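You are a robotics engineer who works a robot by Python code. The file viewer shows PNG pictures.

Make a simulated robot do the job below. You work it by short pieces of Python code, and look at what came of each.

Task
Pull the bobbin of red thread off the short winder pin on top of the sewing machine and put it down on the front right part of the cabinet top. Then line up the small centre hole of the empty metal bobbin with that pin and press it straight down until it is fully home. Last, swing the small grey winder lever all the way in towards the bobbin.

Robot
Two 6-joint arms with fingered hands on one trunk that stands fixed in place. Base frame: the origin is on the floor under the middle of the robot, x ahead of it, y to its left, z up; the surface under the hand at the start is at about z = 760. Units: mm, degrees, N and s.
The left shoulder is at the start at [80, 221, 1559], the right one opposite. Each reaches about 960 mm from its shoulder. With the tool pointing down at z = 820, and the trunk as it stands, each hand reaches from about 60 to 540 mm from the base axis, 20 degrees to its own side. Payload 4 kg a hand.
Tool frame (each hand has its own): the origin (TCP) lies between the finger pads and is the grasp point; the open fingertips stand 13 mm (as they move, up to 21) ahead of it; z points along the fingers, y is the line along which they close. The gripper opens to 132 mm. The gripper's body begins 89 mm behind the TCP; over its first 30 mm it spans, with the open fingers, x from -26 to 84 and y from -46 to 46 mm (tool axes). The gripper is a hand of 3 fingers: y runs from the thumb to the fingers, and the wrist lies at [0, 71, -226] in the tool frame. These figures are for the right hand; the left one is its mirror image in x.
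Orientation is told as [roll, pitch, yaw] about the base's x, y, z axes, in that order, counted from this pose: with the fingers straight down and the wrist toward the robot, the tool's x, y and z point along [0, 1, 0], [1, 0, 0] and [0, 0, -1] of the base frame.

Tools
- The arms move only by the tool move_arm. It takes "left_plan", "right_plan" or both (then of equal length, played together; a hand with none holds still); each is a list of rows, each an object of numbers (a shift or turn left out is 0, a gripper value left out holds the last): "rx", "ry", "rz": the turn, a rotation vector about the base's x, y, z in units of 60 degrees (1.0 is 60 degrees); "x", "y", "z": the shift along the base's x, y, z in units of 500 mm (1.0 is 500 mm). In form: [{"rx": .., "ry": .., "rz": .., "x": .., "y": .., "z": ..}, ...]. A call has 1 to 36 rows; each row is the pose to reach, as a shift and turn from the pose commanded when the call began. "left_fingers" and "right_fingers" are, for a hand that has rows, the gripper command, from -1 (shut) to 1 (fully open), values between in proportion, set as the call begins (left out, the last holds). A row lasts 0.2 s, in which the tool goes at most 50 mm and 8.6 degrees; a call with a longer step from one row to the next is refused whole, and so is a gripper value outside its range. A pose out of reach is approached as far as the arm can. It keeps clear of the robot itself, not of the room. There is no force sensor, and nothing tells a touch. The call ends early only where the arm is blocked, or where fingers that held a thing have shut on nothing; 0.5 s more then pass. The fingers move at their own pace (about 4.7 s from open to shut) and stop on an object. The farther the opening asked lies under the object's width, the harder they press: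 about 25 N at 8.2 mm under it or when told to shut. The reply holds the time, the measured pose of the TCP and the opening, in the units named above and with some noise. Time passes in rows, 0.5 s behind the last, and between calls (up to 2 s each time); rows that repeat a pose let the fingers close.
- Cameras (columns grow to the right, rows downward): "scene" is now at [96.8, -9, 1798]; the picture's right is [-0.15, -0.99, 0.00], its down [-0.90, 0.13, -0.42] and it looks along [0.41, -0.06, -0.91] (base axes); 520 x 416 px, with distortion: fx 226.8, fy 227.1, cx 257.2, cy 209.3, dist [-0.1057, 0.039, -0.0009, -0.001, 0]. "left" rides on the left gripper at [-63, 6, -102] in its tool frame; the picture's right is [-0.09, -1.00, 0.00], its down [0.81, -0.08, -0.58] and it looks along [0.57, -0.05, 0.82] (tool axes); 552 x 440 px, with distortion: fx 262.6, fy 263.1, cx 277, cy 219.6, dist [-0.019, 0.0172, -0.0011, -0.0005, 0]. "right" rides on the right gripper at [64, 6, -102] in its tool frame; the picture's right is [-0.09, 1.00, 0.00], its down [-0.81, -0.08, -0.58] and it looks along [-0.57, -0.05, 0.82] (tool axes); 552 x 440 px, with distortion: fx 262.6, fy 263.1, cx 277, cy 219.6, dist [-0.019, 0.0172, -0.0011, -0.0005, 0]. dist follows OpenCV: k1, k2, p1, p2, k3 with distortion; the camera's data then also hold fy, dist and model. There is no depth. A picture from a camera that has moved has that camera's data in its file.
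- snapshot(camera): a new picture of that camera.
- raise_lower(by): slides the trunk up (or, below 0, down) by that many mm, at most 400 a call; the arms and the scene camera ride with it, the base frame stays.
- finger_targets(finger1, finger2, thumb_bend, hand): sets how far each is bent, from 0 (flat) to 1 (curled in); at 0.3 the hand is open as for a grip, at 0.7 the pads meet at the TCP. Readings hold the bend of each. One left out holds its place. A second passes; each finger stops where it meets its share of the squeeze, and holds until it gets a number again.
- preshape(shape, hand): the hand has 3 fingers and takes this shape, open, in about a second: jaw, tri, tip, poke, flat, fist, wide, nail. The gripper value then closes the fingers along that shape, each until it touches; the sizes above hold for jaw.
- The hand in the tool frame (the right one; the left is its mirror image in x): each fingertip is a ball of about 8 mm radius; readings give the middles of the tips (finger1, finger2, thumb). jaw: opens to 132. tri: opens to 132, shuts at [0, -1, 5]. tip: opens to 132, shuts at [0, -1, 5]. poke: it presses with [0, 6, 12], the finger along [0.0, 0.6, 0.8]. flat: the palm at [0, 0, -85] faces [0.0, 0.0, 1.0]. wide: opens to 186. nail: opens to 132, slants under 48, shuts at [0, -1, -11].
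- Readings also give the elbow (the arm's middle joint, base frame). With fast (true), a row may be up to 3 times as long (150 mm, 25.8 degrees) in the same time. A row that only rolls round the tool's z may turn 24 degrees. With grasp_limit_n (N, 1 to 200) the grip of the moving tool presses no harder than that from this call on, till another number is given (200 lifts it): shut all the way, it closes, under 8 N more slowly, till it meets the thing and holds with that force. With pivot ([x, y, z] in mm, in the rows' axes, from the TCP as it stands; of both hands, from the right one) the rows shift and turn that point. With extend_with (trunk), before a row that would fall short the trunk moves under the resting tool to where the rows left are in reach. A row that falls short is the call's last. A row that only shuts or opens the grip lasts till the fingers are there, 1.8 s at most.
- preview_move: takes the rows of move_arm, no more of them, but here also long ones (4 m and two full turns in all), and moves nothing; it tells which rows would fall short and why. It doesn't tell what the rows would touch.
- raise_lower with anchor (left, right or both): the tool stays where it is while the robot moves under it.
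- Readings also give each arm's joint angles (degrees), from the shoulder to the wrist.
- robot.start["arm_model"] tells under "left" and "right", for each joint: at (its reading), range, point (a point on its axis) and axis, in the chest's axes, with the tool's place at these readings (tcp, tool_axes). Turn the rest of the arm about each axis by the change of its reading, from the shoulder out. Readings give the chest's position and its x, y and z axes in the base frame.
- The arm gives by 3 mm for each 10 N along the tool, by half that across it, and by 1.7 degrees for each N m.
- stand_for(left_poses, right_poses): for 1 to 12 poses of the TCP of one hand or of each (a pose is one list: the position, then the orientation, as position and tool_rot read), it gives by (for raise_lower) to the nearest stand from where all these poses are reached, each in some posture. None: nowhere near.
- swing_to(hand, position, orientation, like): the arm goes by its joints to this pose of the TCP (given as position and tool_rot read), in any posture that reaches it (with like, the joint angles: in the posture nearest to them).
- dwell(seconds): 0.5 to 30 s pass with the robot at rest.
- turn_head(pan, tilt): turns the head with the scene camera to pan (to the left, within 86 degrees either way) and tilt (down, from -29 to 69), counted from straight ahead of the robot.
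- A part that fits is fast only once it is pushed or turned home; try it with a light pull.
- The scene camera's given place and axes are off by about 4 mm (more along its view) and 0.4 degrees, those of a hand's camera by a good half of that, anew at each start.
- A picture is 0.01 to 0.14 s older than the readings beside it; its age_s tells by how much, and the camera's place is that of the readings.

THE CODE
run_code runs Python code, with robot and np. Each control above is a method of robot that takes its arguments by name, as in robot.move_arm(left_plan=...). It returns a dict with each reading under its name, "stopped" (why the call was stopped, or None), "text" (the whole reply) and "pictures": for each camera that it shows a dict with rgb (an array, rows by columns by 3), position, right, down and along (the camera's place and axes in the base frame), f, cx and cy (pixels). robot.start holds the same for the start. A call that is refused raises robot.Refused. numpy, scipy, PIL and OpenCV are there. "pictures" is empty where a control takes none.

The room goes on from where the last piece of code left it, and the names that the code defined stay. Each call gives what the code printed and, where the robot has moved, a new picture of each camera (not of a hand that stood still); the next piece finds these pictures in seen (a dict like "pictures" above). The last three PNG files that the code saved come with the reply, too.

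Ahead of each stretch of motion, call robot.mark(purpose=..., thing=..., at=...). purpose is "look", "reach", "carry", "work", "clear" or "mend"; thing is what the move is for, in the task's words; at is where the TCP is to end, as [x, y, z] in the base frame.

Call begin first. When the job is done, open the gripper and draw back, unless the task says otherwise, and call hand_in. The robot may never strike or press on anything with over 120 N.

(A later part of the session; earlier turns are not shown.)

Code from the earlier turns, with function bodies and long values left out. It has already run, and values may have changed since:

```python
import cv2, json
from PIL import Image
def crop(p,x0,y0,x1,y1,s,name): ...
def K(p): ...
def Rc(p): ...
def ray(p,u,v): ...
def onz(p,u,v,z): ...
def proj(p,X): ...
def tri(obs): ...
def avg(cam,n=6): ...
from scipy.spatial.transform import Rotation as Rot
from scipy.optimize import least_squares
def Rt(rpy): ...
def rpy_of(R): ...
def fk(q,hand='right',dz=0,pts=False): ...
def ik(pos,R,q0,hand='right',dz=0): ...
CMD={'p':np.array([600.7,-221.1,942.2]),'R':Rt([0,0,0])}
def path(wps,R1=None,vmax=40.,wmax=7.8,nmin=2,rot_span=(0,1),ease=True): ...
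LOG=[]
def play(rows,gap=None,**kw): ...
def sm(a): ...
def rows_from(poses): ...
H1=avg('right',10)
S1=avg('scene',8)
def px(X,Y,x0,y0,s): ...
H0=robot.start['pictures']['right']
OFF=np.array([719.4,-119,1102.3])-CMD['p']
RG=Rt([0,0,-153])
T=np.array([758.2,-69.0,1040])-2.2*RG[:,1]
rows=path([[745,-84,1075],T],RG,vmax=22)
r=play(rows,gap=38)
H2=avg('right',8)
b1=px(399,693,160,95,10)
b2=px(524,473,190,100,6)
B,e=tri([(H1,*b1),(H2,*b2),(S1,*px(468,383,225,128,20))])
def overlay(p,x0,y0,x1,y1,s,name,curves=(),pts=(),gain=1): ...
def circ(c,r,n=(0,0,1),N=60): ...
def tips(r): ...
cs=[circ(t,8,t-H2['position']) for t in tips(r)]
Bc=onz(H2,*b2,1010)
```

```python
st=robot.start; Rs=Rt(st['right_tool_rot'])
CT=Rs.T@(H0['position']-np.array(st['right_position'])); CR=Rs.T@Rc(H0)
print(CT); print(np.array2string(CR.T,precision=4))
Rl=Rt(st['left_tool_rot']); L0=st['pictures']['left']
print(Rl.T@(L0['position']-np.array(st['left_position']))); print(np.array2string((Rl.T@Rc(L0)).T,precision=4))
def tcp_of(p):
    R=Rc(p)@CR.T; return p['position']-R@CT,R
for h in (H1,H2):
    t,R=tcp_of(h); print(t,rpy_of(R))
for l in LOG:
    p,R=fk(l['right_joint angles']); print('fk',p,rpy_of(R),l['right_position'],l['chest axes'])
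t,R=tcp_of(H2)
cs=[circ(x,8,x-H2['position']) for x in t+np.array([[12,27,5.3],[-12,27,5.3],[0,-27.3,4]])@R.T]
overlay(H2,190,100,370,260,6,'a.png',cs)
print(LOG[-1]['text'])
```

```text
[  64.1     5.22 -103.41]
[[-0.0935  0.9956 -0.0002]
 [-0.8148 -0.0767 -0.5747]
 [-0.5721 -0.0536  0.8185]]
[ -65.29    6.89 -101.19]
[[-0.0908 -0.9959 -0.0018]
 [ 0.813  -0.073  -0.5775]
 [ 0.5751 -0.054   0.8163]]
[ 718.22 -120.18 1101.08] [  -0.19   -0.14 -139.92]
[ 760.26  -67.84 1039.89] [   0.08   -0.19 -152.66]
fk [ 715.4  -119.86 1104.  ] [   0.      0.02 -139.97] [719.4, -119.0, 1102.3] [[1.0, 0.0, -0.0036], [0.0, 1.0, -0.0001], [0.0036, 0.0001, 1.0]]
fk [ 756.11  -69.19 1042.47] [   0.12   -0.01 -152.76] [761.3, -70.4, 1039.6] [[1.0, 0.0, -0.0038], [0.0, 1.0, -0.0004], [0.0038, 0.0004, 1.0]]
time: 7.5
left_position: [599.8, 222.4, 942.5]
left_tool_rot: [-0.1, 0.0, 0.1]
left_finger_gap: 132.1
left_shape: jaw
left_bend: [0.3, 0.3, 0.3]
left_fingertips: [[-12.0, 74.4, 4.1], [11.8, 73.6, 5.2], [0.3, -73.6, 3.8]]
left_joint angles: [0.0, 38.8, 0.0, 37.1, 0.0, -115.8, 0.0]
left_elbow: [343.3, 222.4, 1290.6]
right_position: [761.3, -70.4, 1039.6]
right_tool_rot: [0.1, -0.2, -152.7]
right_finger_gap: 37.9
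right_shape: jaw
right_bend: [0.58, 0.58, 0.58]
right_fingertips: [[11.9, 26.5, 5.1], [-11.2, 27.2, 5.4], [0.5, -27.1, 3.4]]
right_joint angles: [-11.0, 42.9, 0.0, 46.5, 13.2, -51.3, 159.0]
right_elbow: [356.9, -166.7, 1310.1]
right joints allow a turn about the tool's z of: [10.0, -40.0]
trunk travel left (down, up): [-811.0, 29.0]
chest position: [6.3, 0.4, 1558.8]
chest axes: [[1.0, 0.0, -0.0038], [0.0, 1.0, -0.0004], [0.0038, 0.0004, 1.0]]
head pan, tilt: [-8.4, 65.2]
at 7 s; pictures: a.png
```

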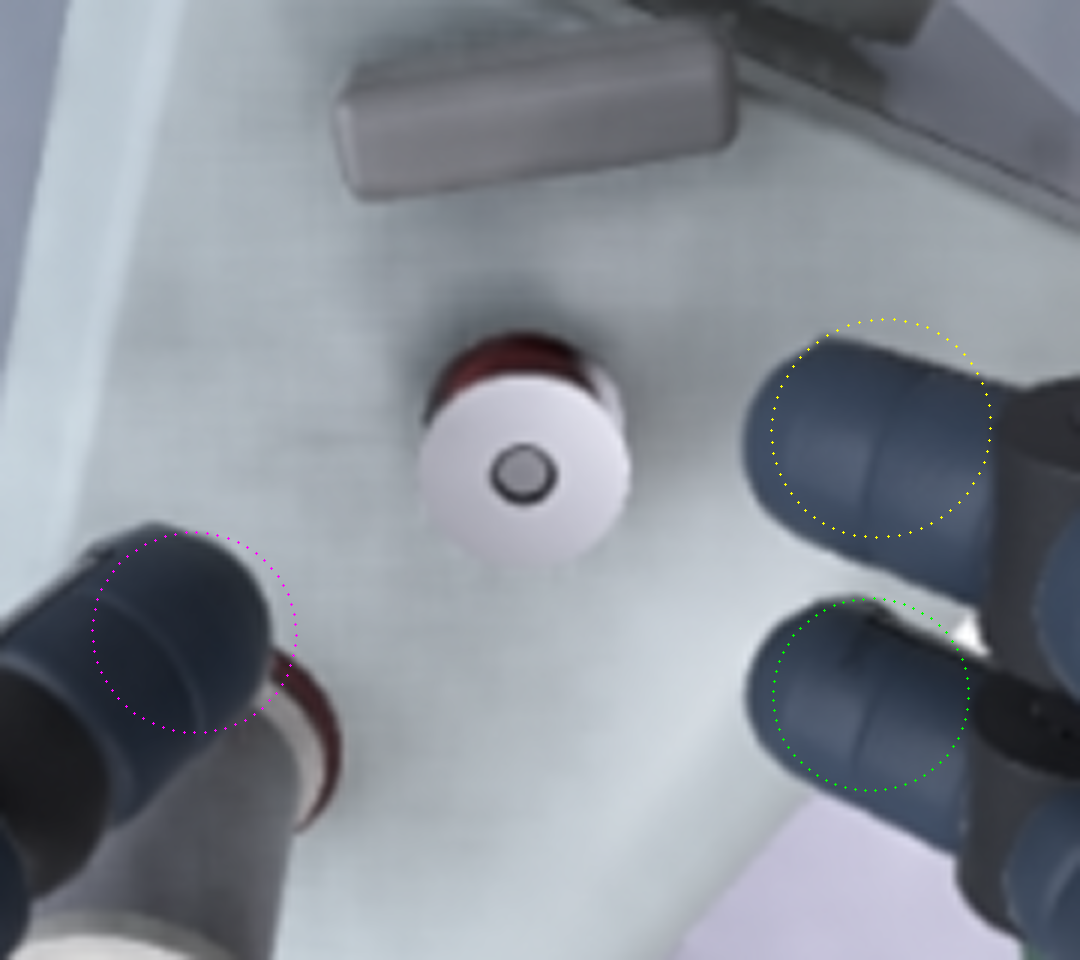

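```python
crop(H1,100,60,340,260,5,'a.png')
crop(H2,140,50,410,300,5,'b.png')
```

```text
at 7 s; pictures: a.png, b.png
```

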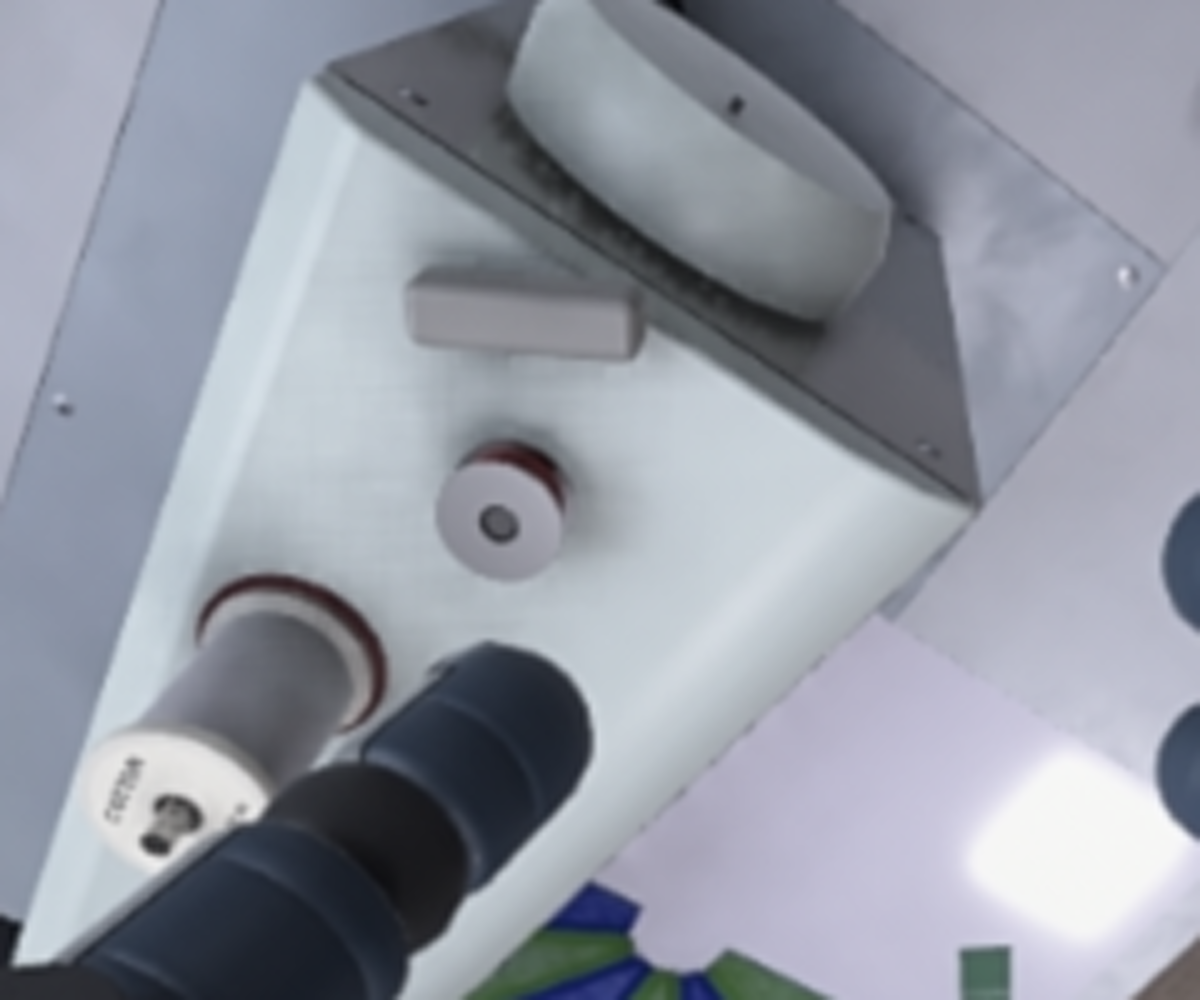

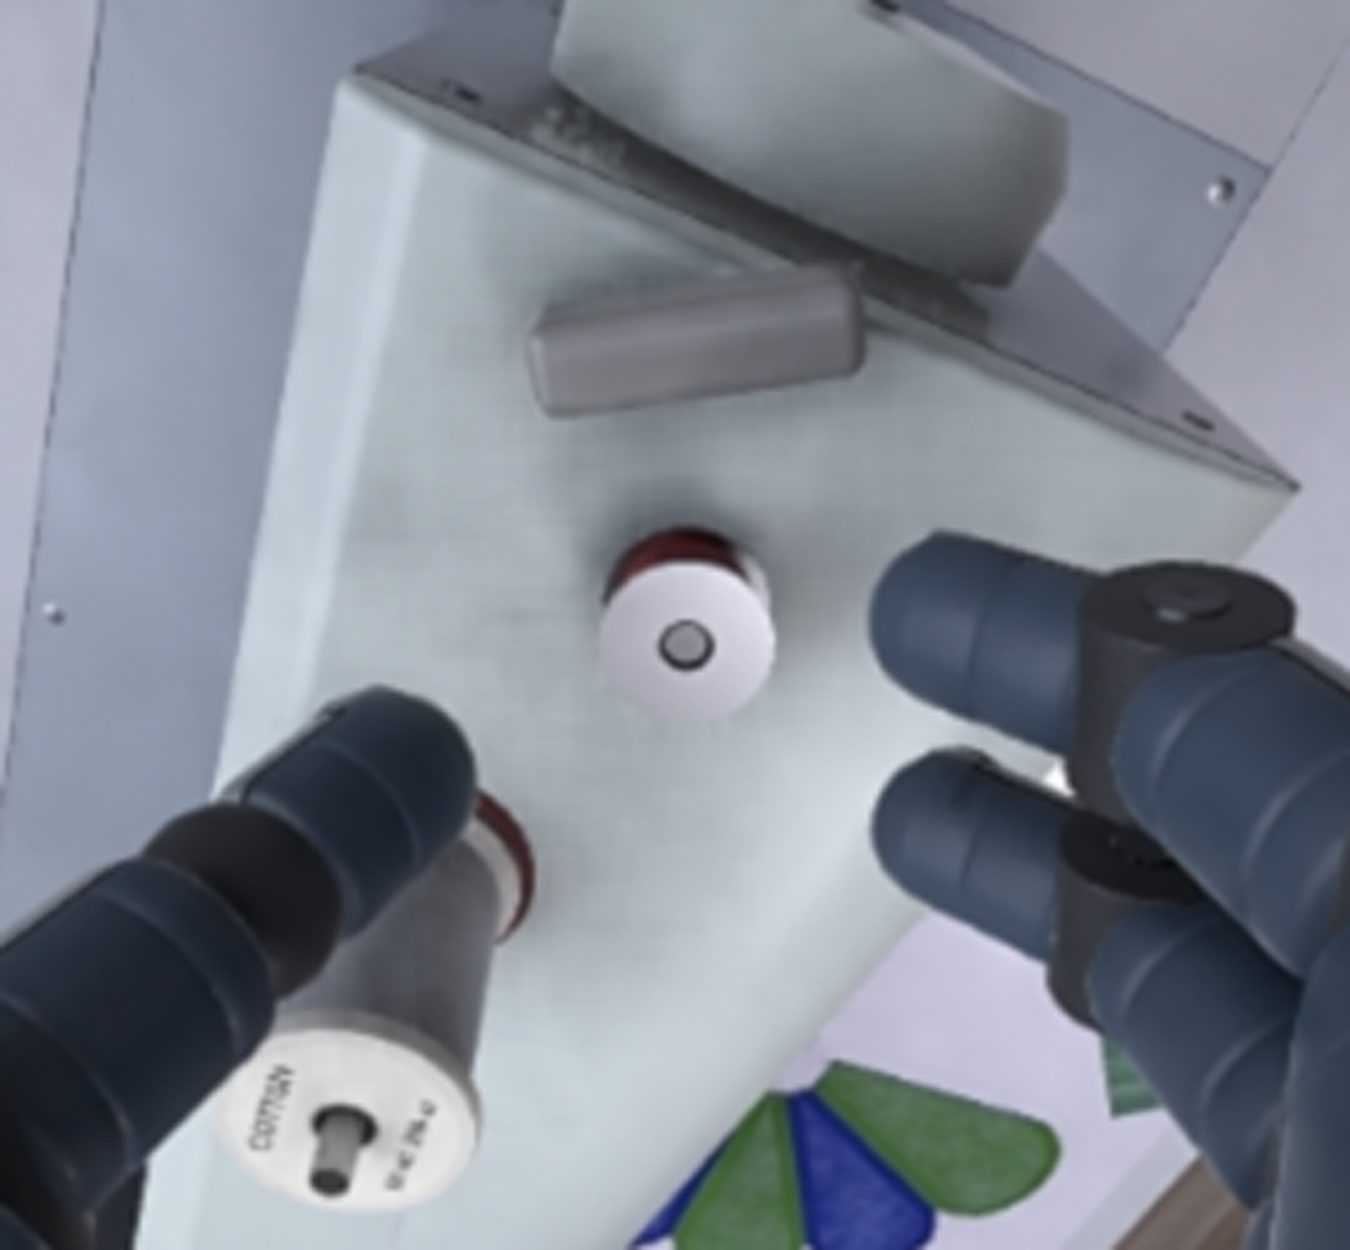

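```python
f1=lambda X,Y:px(X,Y,100,60,5); f2=lambda X,Y:px(X,Y,140,50,5)
CT0=np.array([64,6,-102.])
CR0=np.array([[-0.092,0.9958,0],[-0.8138,-0.0752,-0.5763],[-0.5738,-0.053,0.8173]]).T
U,_,Vt=np.linalg.svd(CR0); CR0=U@Vt
# views: name -> (picture, prior tcp, prior R, observations)
V={}
V['H0']=(H0,np.array([600.5,-221.2,942.4]),Rt([0,0.05,0]),{'bedcorner':(289.5,10.5),'stain':(311,80)})
V['H1']=(H1,np.array([719.1,-119.2,1102.1]),Rt([-0.05,-0.05,-139.97]),{'bob':b1,'spin':f1(155,843),'shole':f1(177,817),'scrB':f1(63,405),'scrF':f1(1129,274),'bedcorner':f1(1166,266),'cF':f1(982,505),'cB':f1(329,67),'sB':f1(415,97),'sF':f1(928,449),'petal':f1(728,949),'stain':px(752,100,100,40,3)})
V['H2']=(H2,np.array([760.5,-68.6,1040.2]),Rt([0.08,-0.1,-152.75]),{'bob':b2,'spin':f2(329,1180),'shole':f2(345,1130),'scrB':f2(53,613),'scrF':f2(1221,190),'bedcorner':f2(1271,173),'cF':f2(1298,487),'cB':f2(354,69),'sB':f2(462,92),'sF':f2(1197,420),'petal':f2(835,1060),'stain':(412,24.5),'empty':px(440,421,422,129,20)})
SC={'S1':(S1,{'bob':px(468,383,225,128,20),'shole':px(210,232,225,128,20),'scrF':px(636,525,160,110,6),'stain':px(706,501,160,110,6),'empty':px(448,390,240,200,20)})}
# fingertip ball centres seen in H2 (shifted by the observed offset)
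TIPOBS=[(np.array([12,27,5.3]),px(855,440,190,100,6)),(np.array([-12,27,5.3]),px(846,698,190,100,6)),(np.array([0,-27.3,4]),px(170,630,190,100,6))]
ZPRI={'scrB':(761,2),'scrF':(761,2),'bedcorner':(760,2),'stain':(760,2),'petal':(762,3),'empty':(771,2)}
SIG={'stain':1.5}
def mkcam(t,R,m):
    C=R@CR0@Rot.from_rotvec(m[3:],degrees=True).as_matrix()
    d=dict(H0); d.update(position=t+R@(CT0+m[:3]),right=C[:,0],down=C[:,1],along=C[:,2]); return d
def ba(verbose=True):
    names=sorted({k for v in V.values() for k in v[3]})
    X0=[]
    for k in names:
        o=[(mkcam(v[1],v[2],np.zeros(6)),*v[3][k]) for v in V.values() if k in v[3]]+[(s[0],*s[1][k]) for s in SC.values() if k in s[1]]
        X0.append(tri(o)[0] if len(o)>1 else onz(*o[0],ZPRI[k][0]))
    vn=list(V)
    def unpack(x):
        m=x[:6]; s=x[6:12]; d=x[12:12+6*len(vn)].reshape(-1,6); X=dict(zip(names,x[12+6*len(vn):].reshape(-1,3)))
        poses={k:(V[k][1]+d[i,:3],Rot.from_rotvec(d[i,3:],degrees=True).as_matrix()@V[k][2]) for i,k in enumerate(vn)}
        return m,s,d,X,poses
    def f(x):
        m,s,d,X,poses=unpack(x)
        res=[m[:3]/2,m[3:]/.25,s[:3]/4,s[3:]/.4,(d[:,:3]/.5).ravel(),(d[:,3:]/.1).ravel()]
        for k in vn:
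            c=mkcam(*poses[k],m); ks=list(V[k][3])
            res.append(((proj(c,[X[n] for n in ks])-np.array([V[k][3][n] for n in ks]))/np.array([[SIG.get(n,.35)] for n in ks])).ravel())
        for p,o in SC.values():
            C=Rot.from_rotvec(s[3:],degrees=True).as_matrix()@Rc(p); c=dict(p); c.update(position=p['position']+s[:3],right=C[:,0],down=C[:,1],along=C[:,2])
            for n in o: res.append((proj(c,X[n])[0]-o[n])/.35)
        c=mkcam(np.zeros(3),np.eye(3),m)
        for t,uv in TIPOBS: res.append((proj(c,t)[0]-uv)/1.2)
        res.append([(X[n][2]-z)/sg for n,(z,sg) in ZPRI.items() if n in X])
        return np.concatenate(res)
    s=least_squares(f,np.r_[np.zeros(12+6*len(vn)),np.ravel(X0)],loss='soft_l1',f_scale=2)
    m,sc,d,X,poses=unpack(s.x); sd=np.sqrt(np.diag(np.linalg.inv(s.jac.T@s.jac)))
    if verbose:
        print('cost',s.cost,len(s.fun),'mount',m,'+-',sd[:6],'scene',sc)
        for k in vn: print(k,poses[k][0],rpy_of(poses[k][1]))
        for i,n in enumerate(names): print(n,X[n],sd[12+6*len(vn):].reshape(-1,3)[i])
    return m,X,poses
M,X,PO=ba()
c=mkcam(*PO['H2'],M); c['rgb']=H2['rgb']; B=X['bob']
print('dia',np.linalg.norm(onz(c,*px(418,472,190,100,6),B[2])-onz(c,*px(630,470,190,100,6),B[2])))
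overlay(c,250,145,305,200,18,'a.png',[circ(B,10.25),circ(B-[0,0,11],10.25),circ(B,3.1)])
```

```text
cost 14.114096657750672 106 mount [ 0.86  0.9  -1.98  0.06  0.11  0.06] +- [0.73 0.53 0.86 0.14 0.17 0.18] scene [-0.6  -0.33 -1.09 -0.05  0.13  0.04]
H0 [ 600.62 -221.09  942.47] [ 0.02  0.03 -0.01]
H1 [ 719.34 -119.06 1102.25] [  -0.1    -0.05 -140.02]
H2 [ 760.13  -68.85 1040.1 ] [   0.12   -0.1  -152.71]
bedcorner [ 620.4  -140.09  759.73] [0.6  0.57 1.7 ]
bob [ 758.13  -67.25 1006.73] [0.58 0.95 1.82]
cB [ 813.26 -103.64  972.04] [0.81 0.84 2.98]
cF [ 685.82 -104.46  975.25] [0.94 0.6  1.89]
empty [503.81 -95.34 771.04] [1.41 0.98 1.54]
petal [588.39 191.4  761.91] [2.15 2.89 2.87]
sB [ 802.25 -104.78  962.74] [0.68 0.79 2.92]
sF [ 698.32 -105.21  965.14] [0.87 0.59 2.05]
scrB [902.3  108.86 761.  ] [1.6  1.94 2.  ]
scrF [ 629.14 -131.4   758.62] [0.98 0.65 1.92]
shole [ 777.82  -14.44 1042.91] [0.69 1.62 1.67]
spin [ 778.04  -14.89 1050.38] [0.69 2.04 1.97]
stain [ 638.47 -197.3   760.71] [1.13 1.15 1.76]
dia 20.342725989311077
at 7 s; pictures: a.png
```

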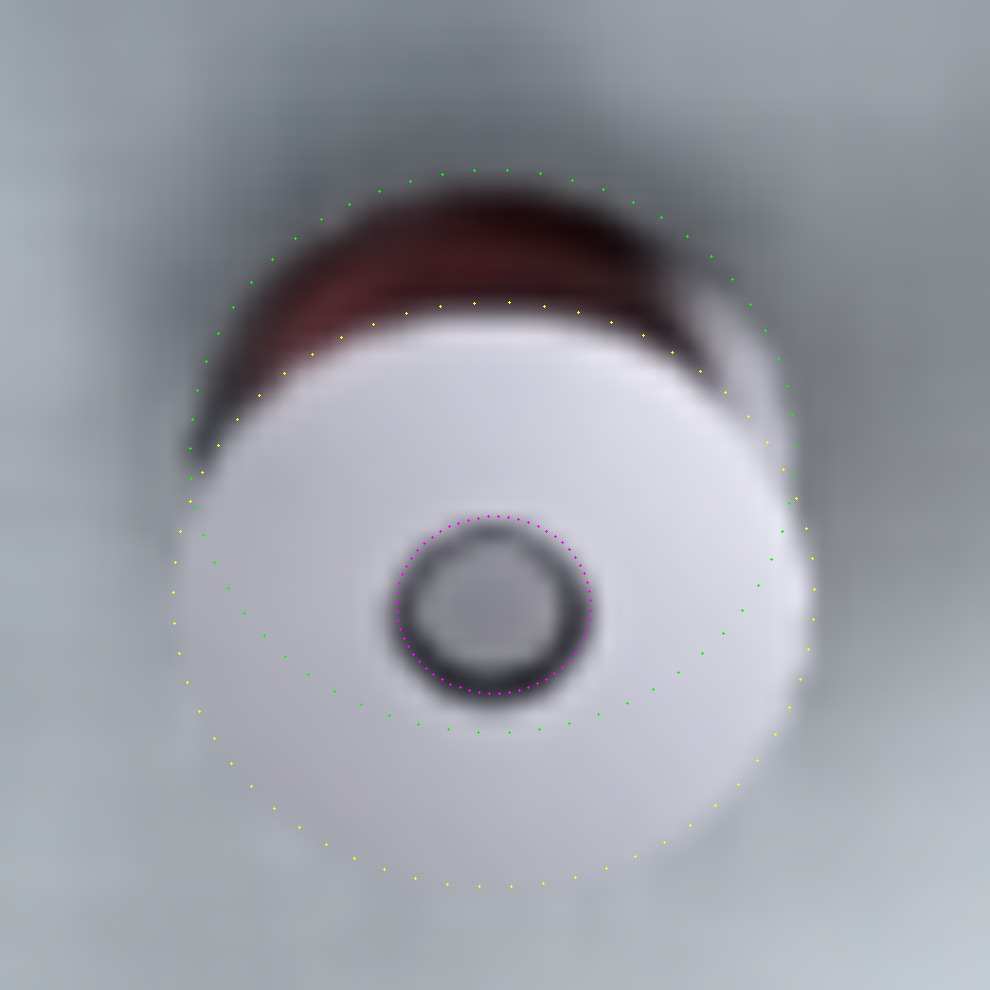

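```python
T=CMD['p']+[0,2.2,-29.5]
robot.mark(purpose='reach',thing='bobbin of red thread',at=T.tolist())
r=play(path([T],vmax=12),gap=30)
H3=avg('right',8); t,R=tcp_of(H3); print(t,rpy_of(R), fk(r['right_joint angles'])[0])
crop(H3,140,60,420,370,4,'a.png')
crop(H3,220,160,340,260,9,'b.png')
```

```text
stopped None | cmd [ 760.16  -65.8  1010.5 ] [   0.    0. -153.]
{'time': 9.4, 'right_position': [759.3, -66.2, 1009.5], 'right_tool_rot': [0.1, -0.2, -152.7], 'right_finger_gap': 30.5, 'right_shape': 'jaw', 'right_bend': [0.61, 0.61, 0.61], 'right_fingertips': [[11.5, 22.2, 4.9], [-12.4, 21.9, 5.4], [0.6, -24.1, 3.9]], 'right_joint angles': [-11.3, 44.7, 0.0, 38.1, 14.4, -44.7, 157.1], 'right_elbow': [366.4, -165.3, 1320.9], 'chest position': [6.2, 0.3, 1558.8]}
[ 759.43  -64.44 1008.84] [   0.02   -0.12 -152.57] [ 756.68  -65.97 1012.65]
at 9 s; pictures: scene, right, a.png, b.png
```

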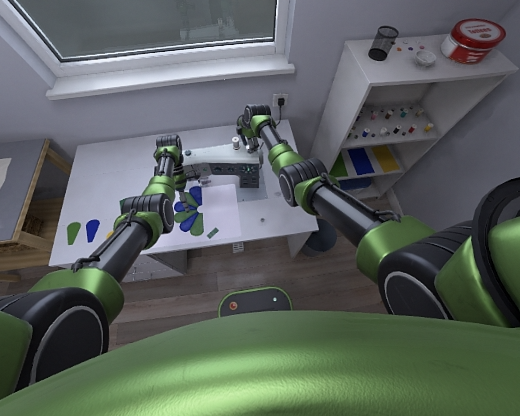

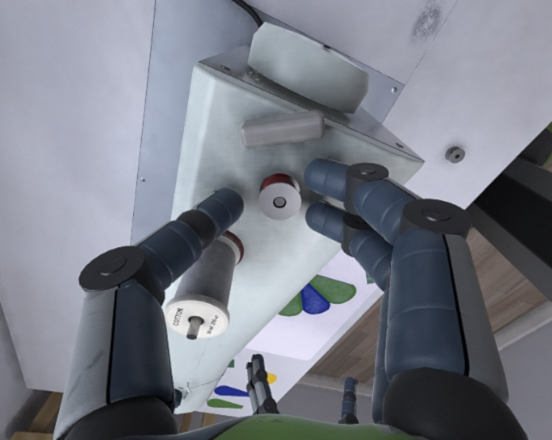

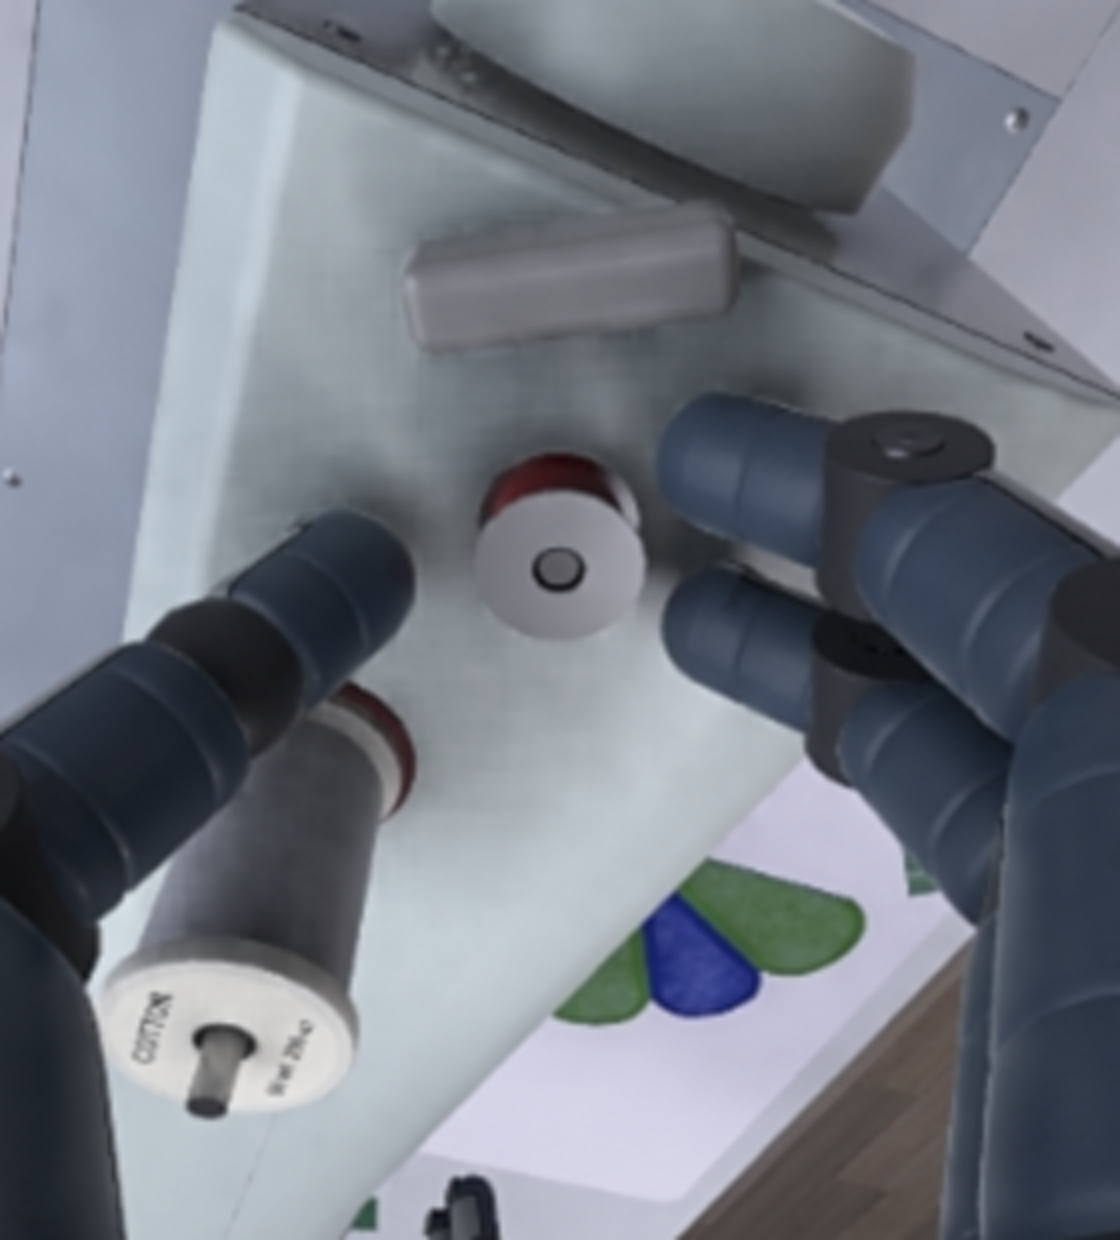

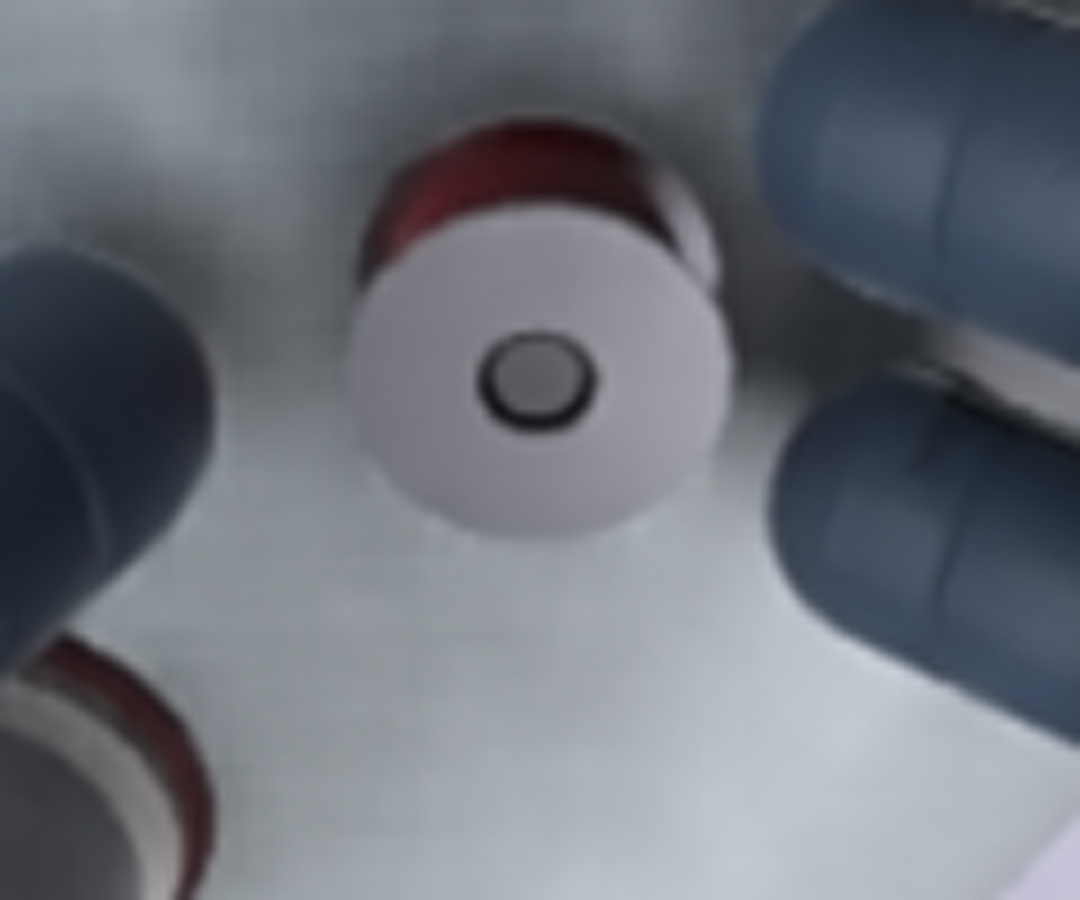

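```python
f3=lambda X,Y:px(X,Y,140,60,4)
crop(H3,435,135,475,175,20,'b.png')
b3=px(537.5,381,220,160,9)
V['H3']=(H3,np.array([760.0,-65.7,1009.9]),Rt([0.08,-0.12,-152.7]),{'bob':b3,'spin':f3(207,1106),'shole':f3(224,1046),'scrB':f3(11,478),'scrF':f3(1017,120),'bedcorner':f3(1059,103),'cB':f3(235,10),'sB':f3(342,31),'sF':f3(1038,341),'petal':f3(709,858),'stain':(426,21)})
M,X,PO=ba()
c=mkcam(*PO['H3'],M); c['rgb']=H3['rgb']; B=X['bob']
print('in tool',PO['H3'][1].T@(B-PO['H3'][0]))
print('dia',np.linalg.norm(onz(c,*px(347,378,220,160,9),B[2])-onz(c,*px(732,372,220,160,9),B[2])))
overlay(c,250,165,310,225,17,'a.png',[circ(B,10.25),circ(B-[0,0,11],10.25),circ(B,3.1)])
```

```text
cost 63.52001677064981 134 mount [ 0.66  1.01 -1.87  0.12  0.07  0.04] +- [0.7  0.51 0.82 0.14 0.16 0.17] scene [-0.74 -0.01 -1.14 -0.1   0.14  0.11]
H0 [ 600.64 -221.07  942.48] [ 0.02  0.03 -0.01]
H1 [ 719.29 -119.07 1102.43] [  -0.14   -0.06 -139.99]
H2 [ 760.16  -68.86 1040.21] [   0.05   -0.13 -152.69]
H3 [ 760.    -65.71 1009.55] [   0.21   -0.07 -152.75]
bedcorner [ 620.37 -139.91  759.32] [0.57 0.52 1.63]
bob [ 758.09  -67.17 1006.94] [0.53 0.83 1.54]
cB [ 813.23 -103.58  972.14] [0.71 0.73 2.73]
cF [ 685.72 -104.39  975.03] [0.9  0.57 1.77]
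empty [503.81 -95.32 770.93] [1.37 0.93 1.53]
petal [588.74 188.81 765.71] [2.27 3.41 3.6 ]
sB [ 802.23 -104.84  963.16] [0.58 0.69 2.74]
sF [ 698.25 -105.16  964.92] [0.77 0.49 1.6 ]
scrB [902.51 108.79 760.92] [1.47 1.85 1.99]
scrF [ 629.13 -131.23  758.42] [0.94 0.57 1.88]
shole [ 777.79  -13.49 1041.99] [0.6  1.23 1.27]
spin [ 777.92  -14.05 1049.65] [0.6  1.27 1.26]
stain [ 638.58 -197.96  760.72] [1.02 0.98 1.68]
in tool [0.42 2.36 2.61]
dia 20.20642737847205
at 9 s; pictures: b.png, a.png
```

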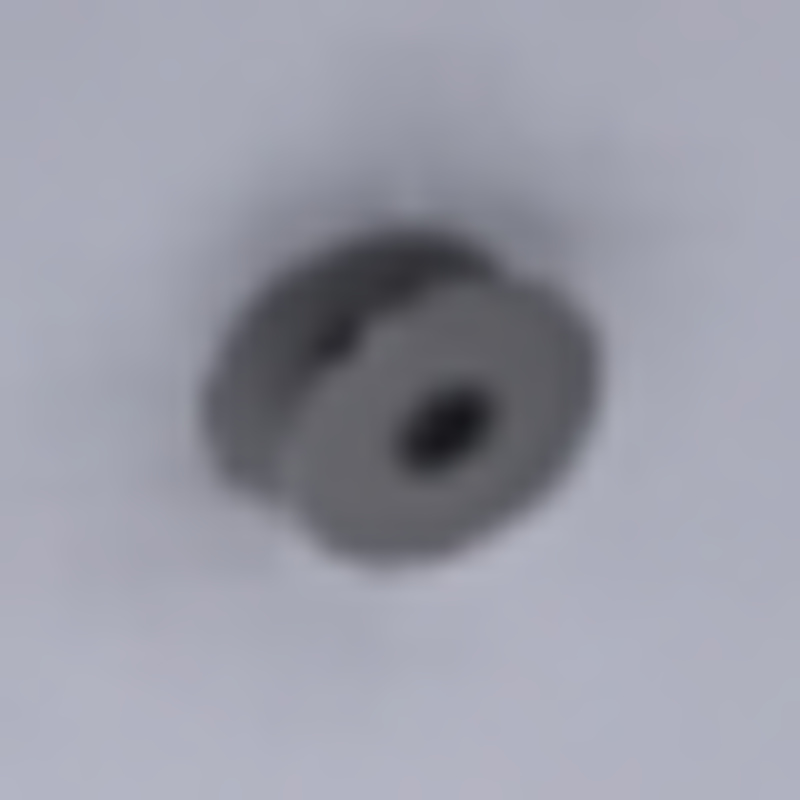

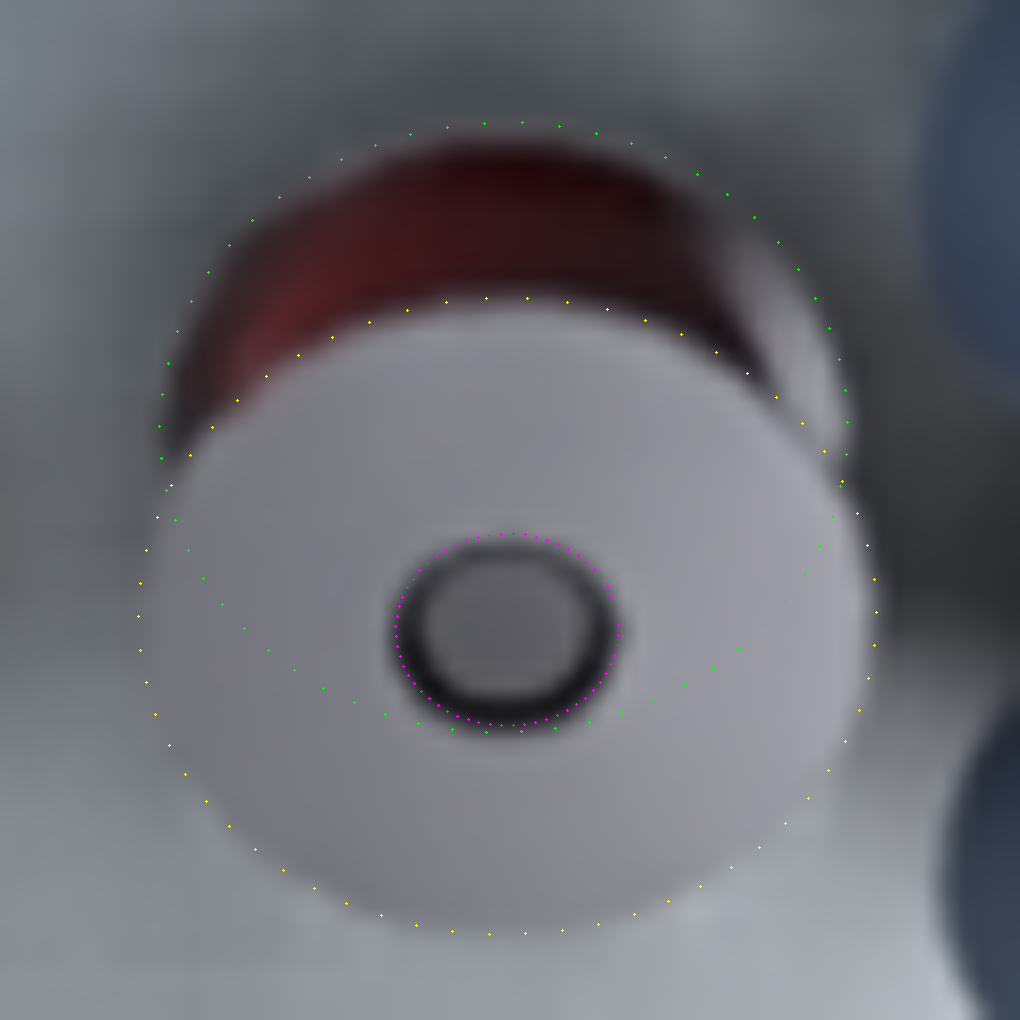

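```python
del V['H3'][3]['petal']; V['H3'][3]['empty']=px(445,428,435,135,20)
T=CMD['p']+[0,-0.3,-0.8]
robot.mark(purpose='reach',thing='bobbin of red thread',at=T.tolist())
rows=rows_from([(T,CMD['R'])]*2)
r=play(rows,gap=0,grasp_limit_n=20)
H4=avg('right',8); t,R=tcp_of(H4); print(t,rpy_of(R), fk(r['right_joint angles'])[0])
crop(H4,220,150,340,250,9,'b.png')
```

```text
stopped None | cmd [ 760.16  -66.1  1009.7 ] [   0.    0. -153.]
{'time': 11.0, 'right_position': [759.4, -66.5, 1009.4], 'right_tool_rot': [0.1, -0.2, -152.7], 'right_finger_gap': 11.4, 'right_shape': 'jaw', 'right_bend': [0.67, 0.68, 0.66], 'right_fingertips': [[12.3, 12.1, 5.0], [-11.8, 12.4, 5.6], [0.8, -12.9, 1.1]], 'right_joint angles': [-11.2, 44.7, 0.0, 38.0, 14.4, -44.7, 157.1], 'right_elbow': [366.4, -165.3, 1320.9], 'chest position': [6.3, 0.4, 1558.8]}
[ 759.54  -64.73 1008.74] [   0.02   -0.12 -152.58] [ 756.42  -67.25 1011.94]
at 11 s; pictures: scene, right, b.png
```

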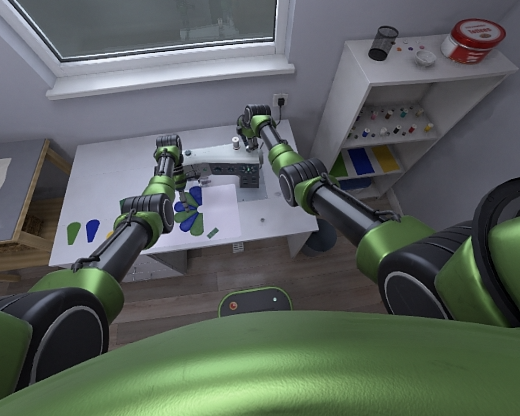

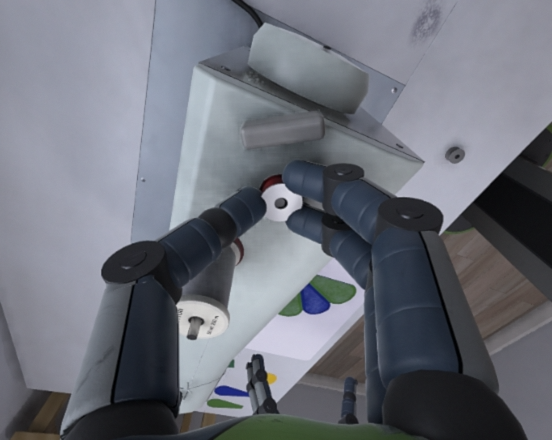

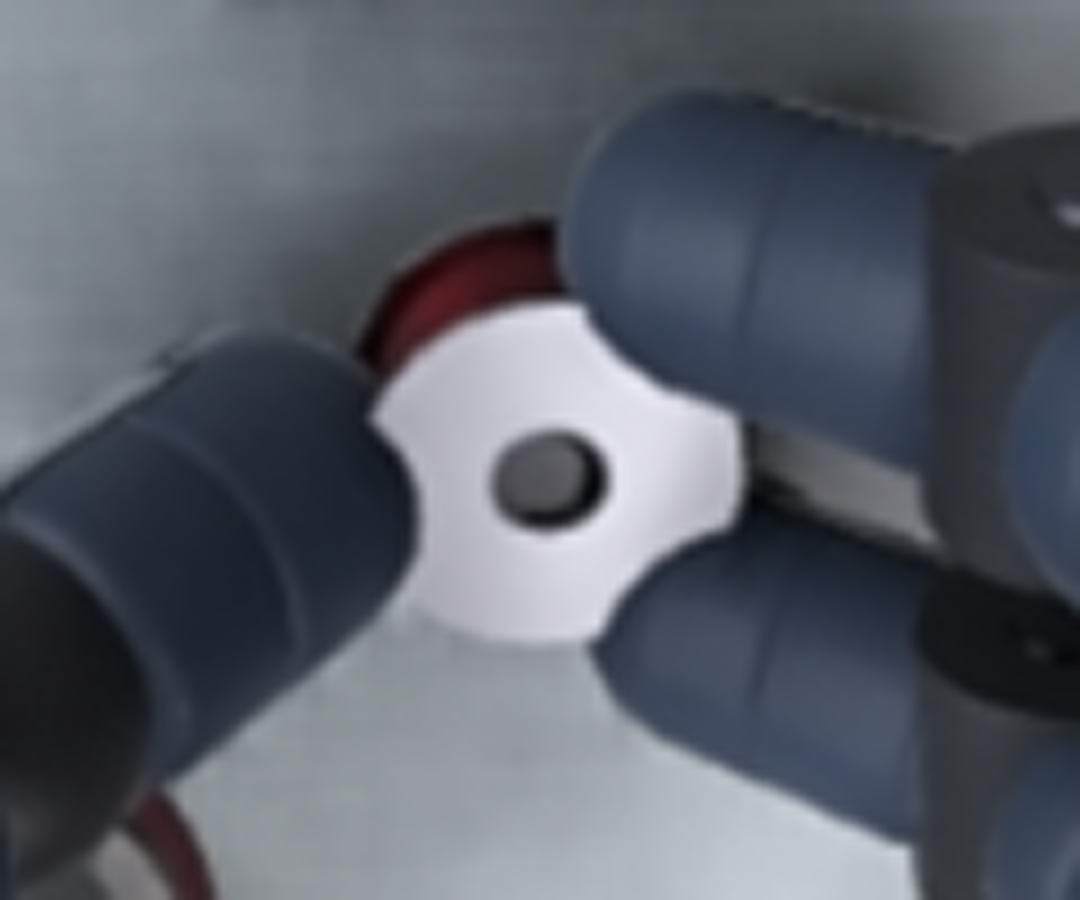

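```python
GRASP_CMD=CMD['p'].copy()
T=CMD['p']+[0,0,30]
robot.mark(purpose='work',thing='bobbin of red thread',at=T.tolist())
rows=rows_from([(CMD['p']+[0,0,z],CMD['R']) for z in (3,7,11,16,22,30)])
r=play(rows)
H5=avg('right',8); t,R=tcp_of(H5); print(t,rpy_of(R), fk(r['right_joint angles'])[0])
crop(H5,220,140,340,240,9,'b.png')
```

```text
stopped None | cmd [ 760.16  -66.1  1039.7 ] [   0.    0. -153.]
{'time': 12.6, 'right_position': [760.4, -67.7, 1036.7], 'right_tool_rot': [0.1, -0.1, -152.7], 'right_finger_gap': 11.5, 'right_shape': 'jaw', 'right_bend': [0.67, 0.68, 0.66], 'right_fingertips': [[12.0, 11.8, 4.8], [-11.8, 12.4, 5.6], [-0.2, -12.2, 3.3]], 'right_joint angles': [-11.2, 43.0, 0.0, 46.1, 13.1, -50.9, 159.1], 'right_elbow': [357.3, -163.3, 1308.4], 'chest position': [6.1, 0.4, 1558.8]}
[ 759.22  -66.56 1036.55] [   0.2    -0.1  -152.68] [ 756.19  -67.07 1041.25]
at 13 s; pictures: scene, right, b.png
```

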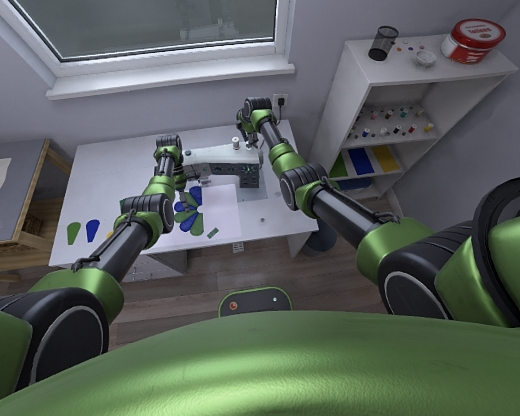

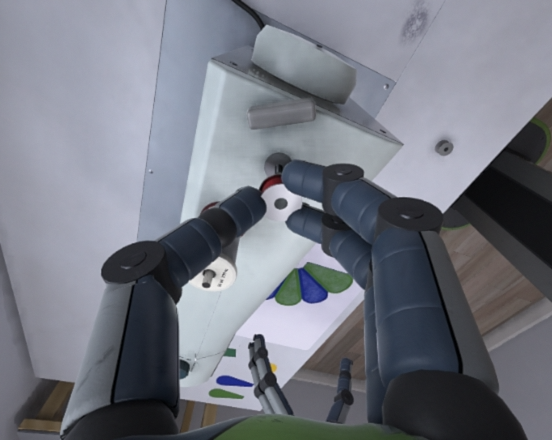

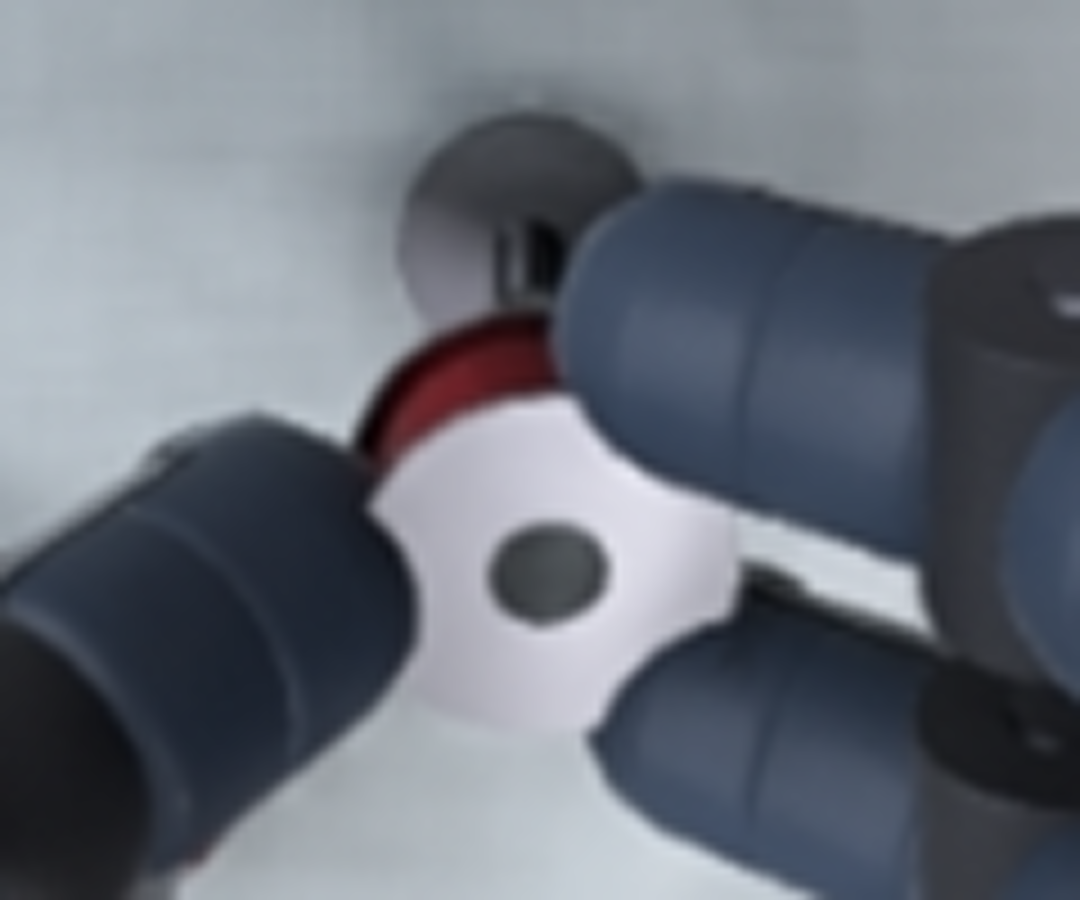

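```python
T=np.array([505,-225,792.])
rows=path([[700,-100,1046],[590,-180,985],[515,-221,860],T],vmax=42)
pv=robot.preview_move(right_plan=rows); print(len(rows),pv['text'])
if 'fall short' not in pv['text']:
    robot.mark(purpose='carry',thing='bobbin of red thread',at=[505,-225,774])
    r=play(rows)
    H6=avg('right',8); t,R=tcp_of(H6); print(t,rpy_of(R), fk(r['right_joint angles'])[0])
    uv=proj(mkcam(t,R,M),X['empty'])[0]; print(uv); x0,y0=int(uv[0])-25,int(uv[1])-25; print(x0,y0)
    crop(H6,x0,y0,x0+50,y0+50,18,'a.png')
    crop(H6,220,140,340,240,9,'b.png')
```

```text
14 every row is in reach
right fingertips at the last pose, as now bent (base frame): [[500.0, -242.0, 786.0], [489.0, -221.0, 786.0], [516.0, -220.0, 788.0]]
stopped None | cmd [ 505. -225.  792.] [   0.    0. -153.]
{'time': 16.9, 'right_position': [506.9, -225.2, 791.4], 'right_tool_rot': [0.0, -0.1, -153.2], 'right_finger_gap': 10.2, 'right_shape': 'jaw', 'right_bend': [0.68, 0.68, 0.66], 'right_fingertips': [[12.0, 11.8, 4.8], [-11.9, 10.9, 5.5], [0.1, -12.3, 2.6]], 'right_joint angles': [5.6, 3.9, 0.0, 63.0, 35.1, -36.9, 124.7], 'right_elbow': [141.8, -225.3, 1189.3], 'chest position': [4.2, -0.1, 1558.5]}
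[ 505.9  -222.37  789.56] [   0.01   -0.13 -153.14] [ 504.53 -223.74  792.28]
[218.38 321.79]
193 296
at 17 s; pictures: scene, right, a.png, b.png
```

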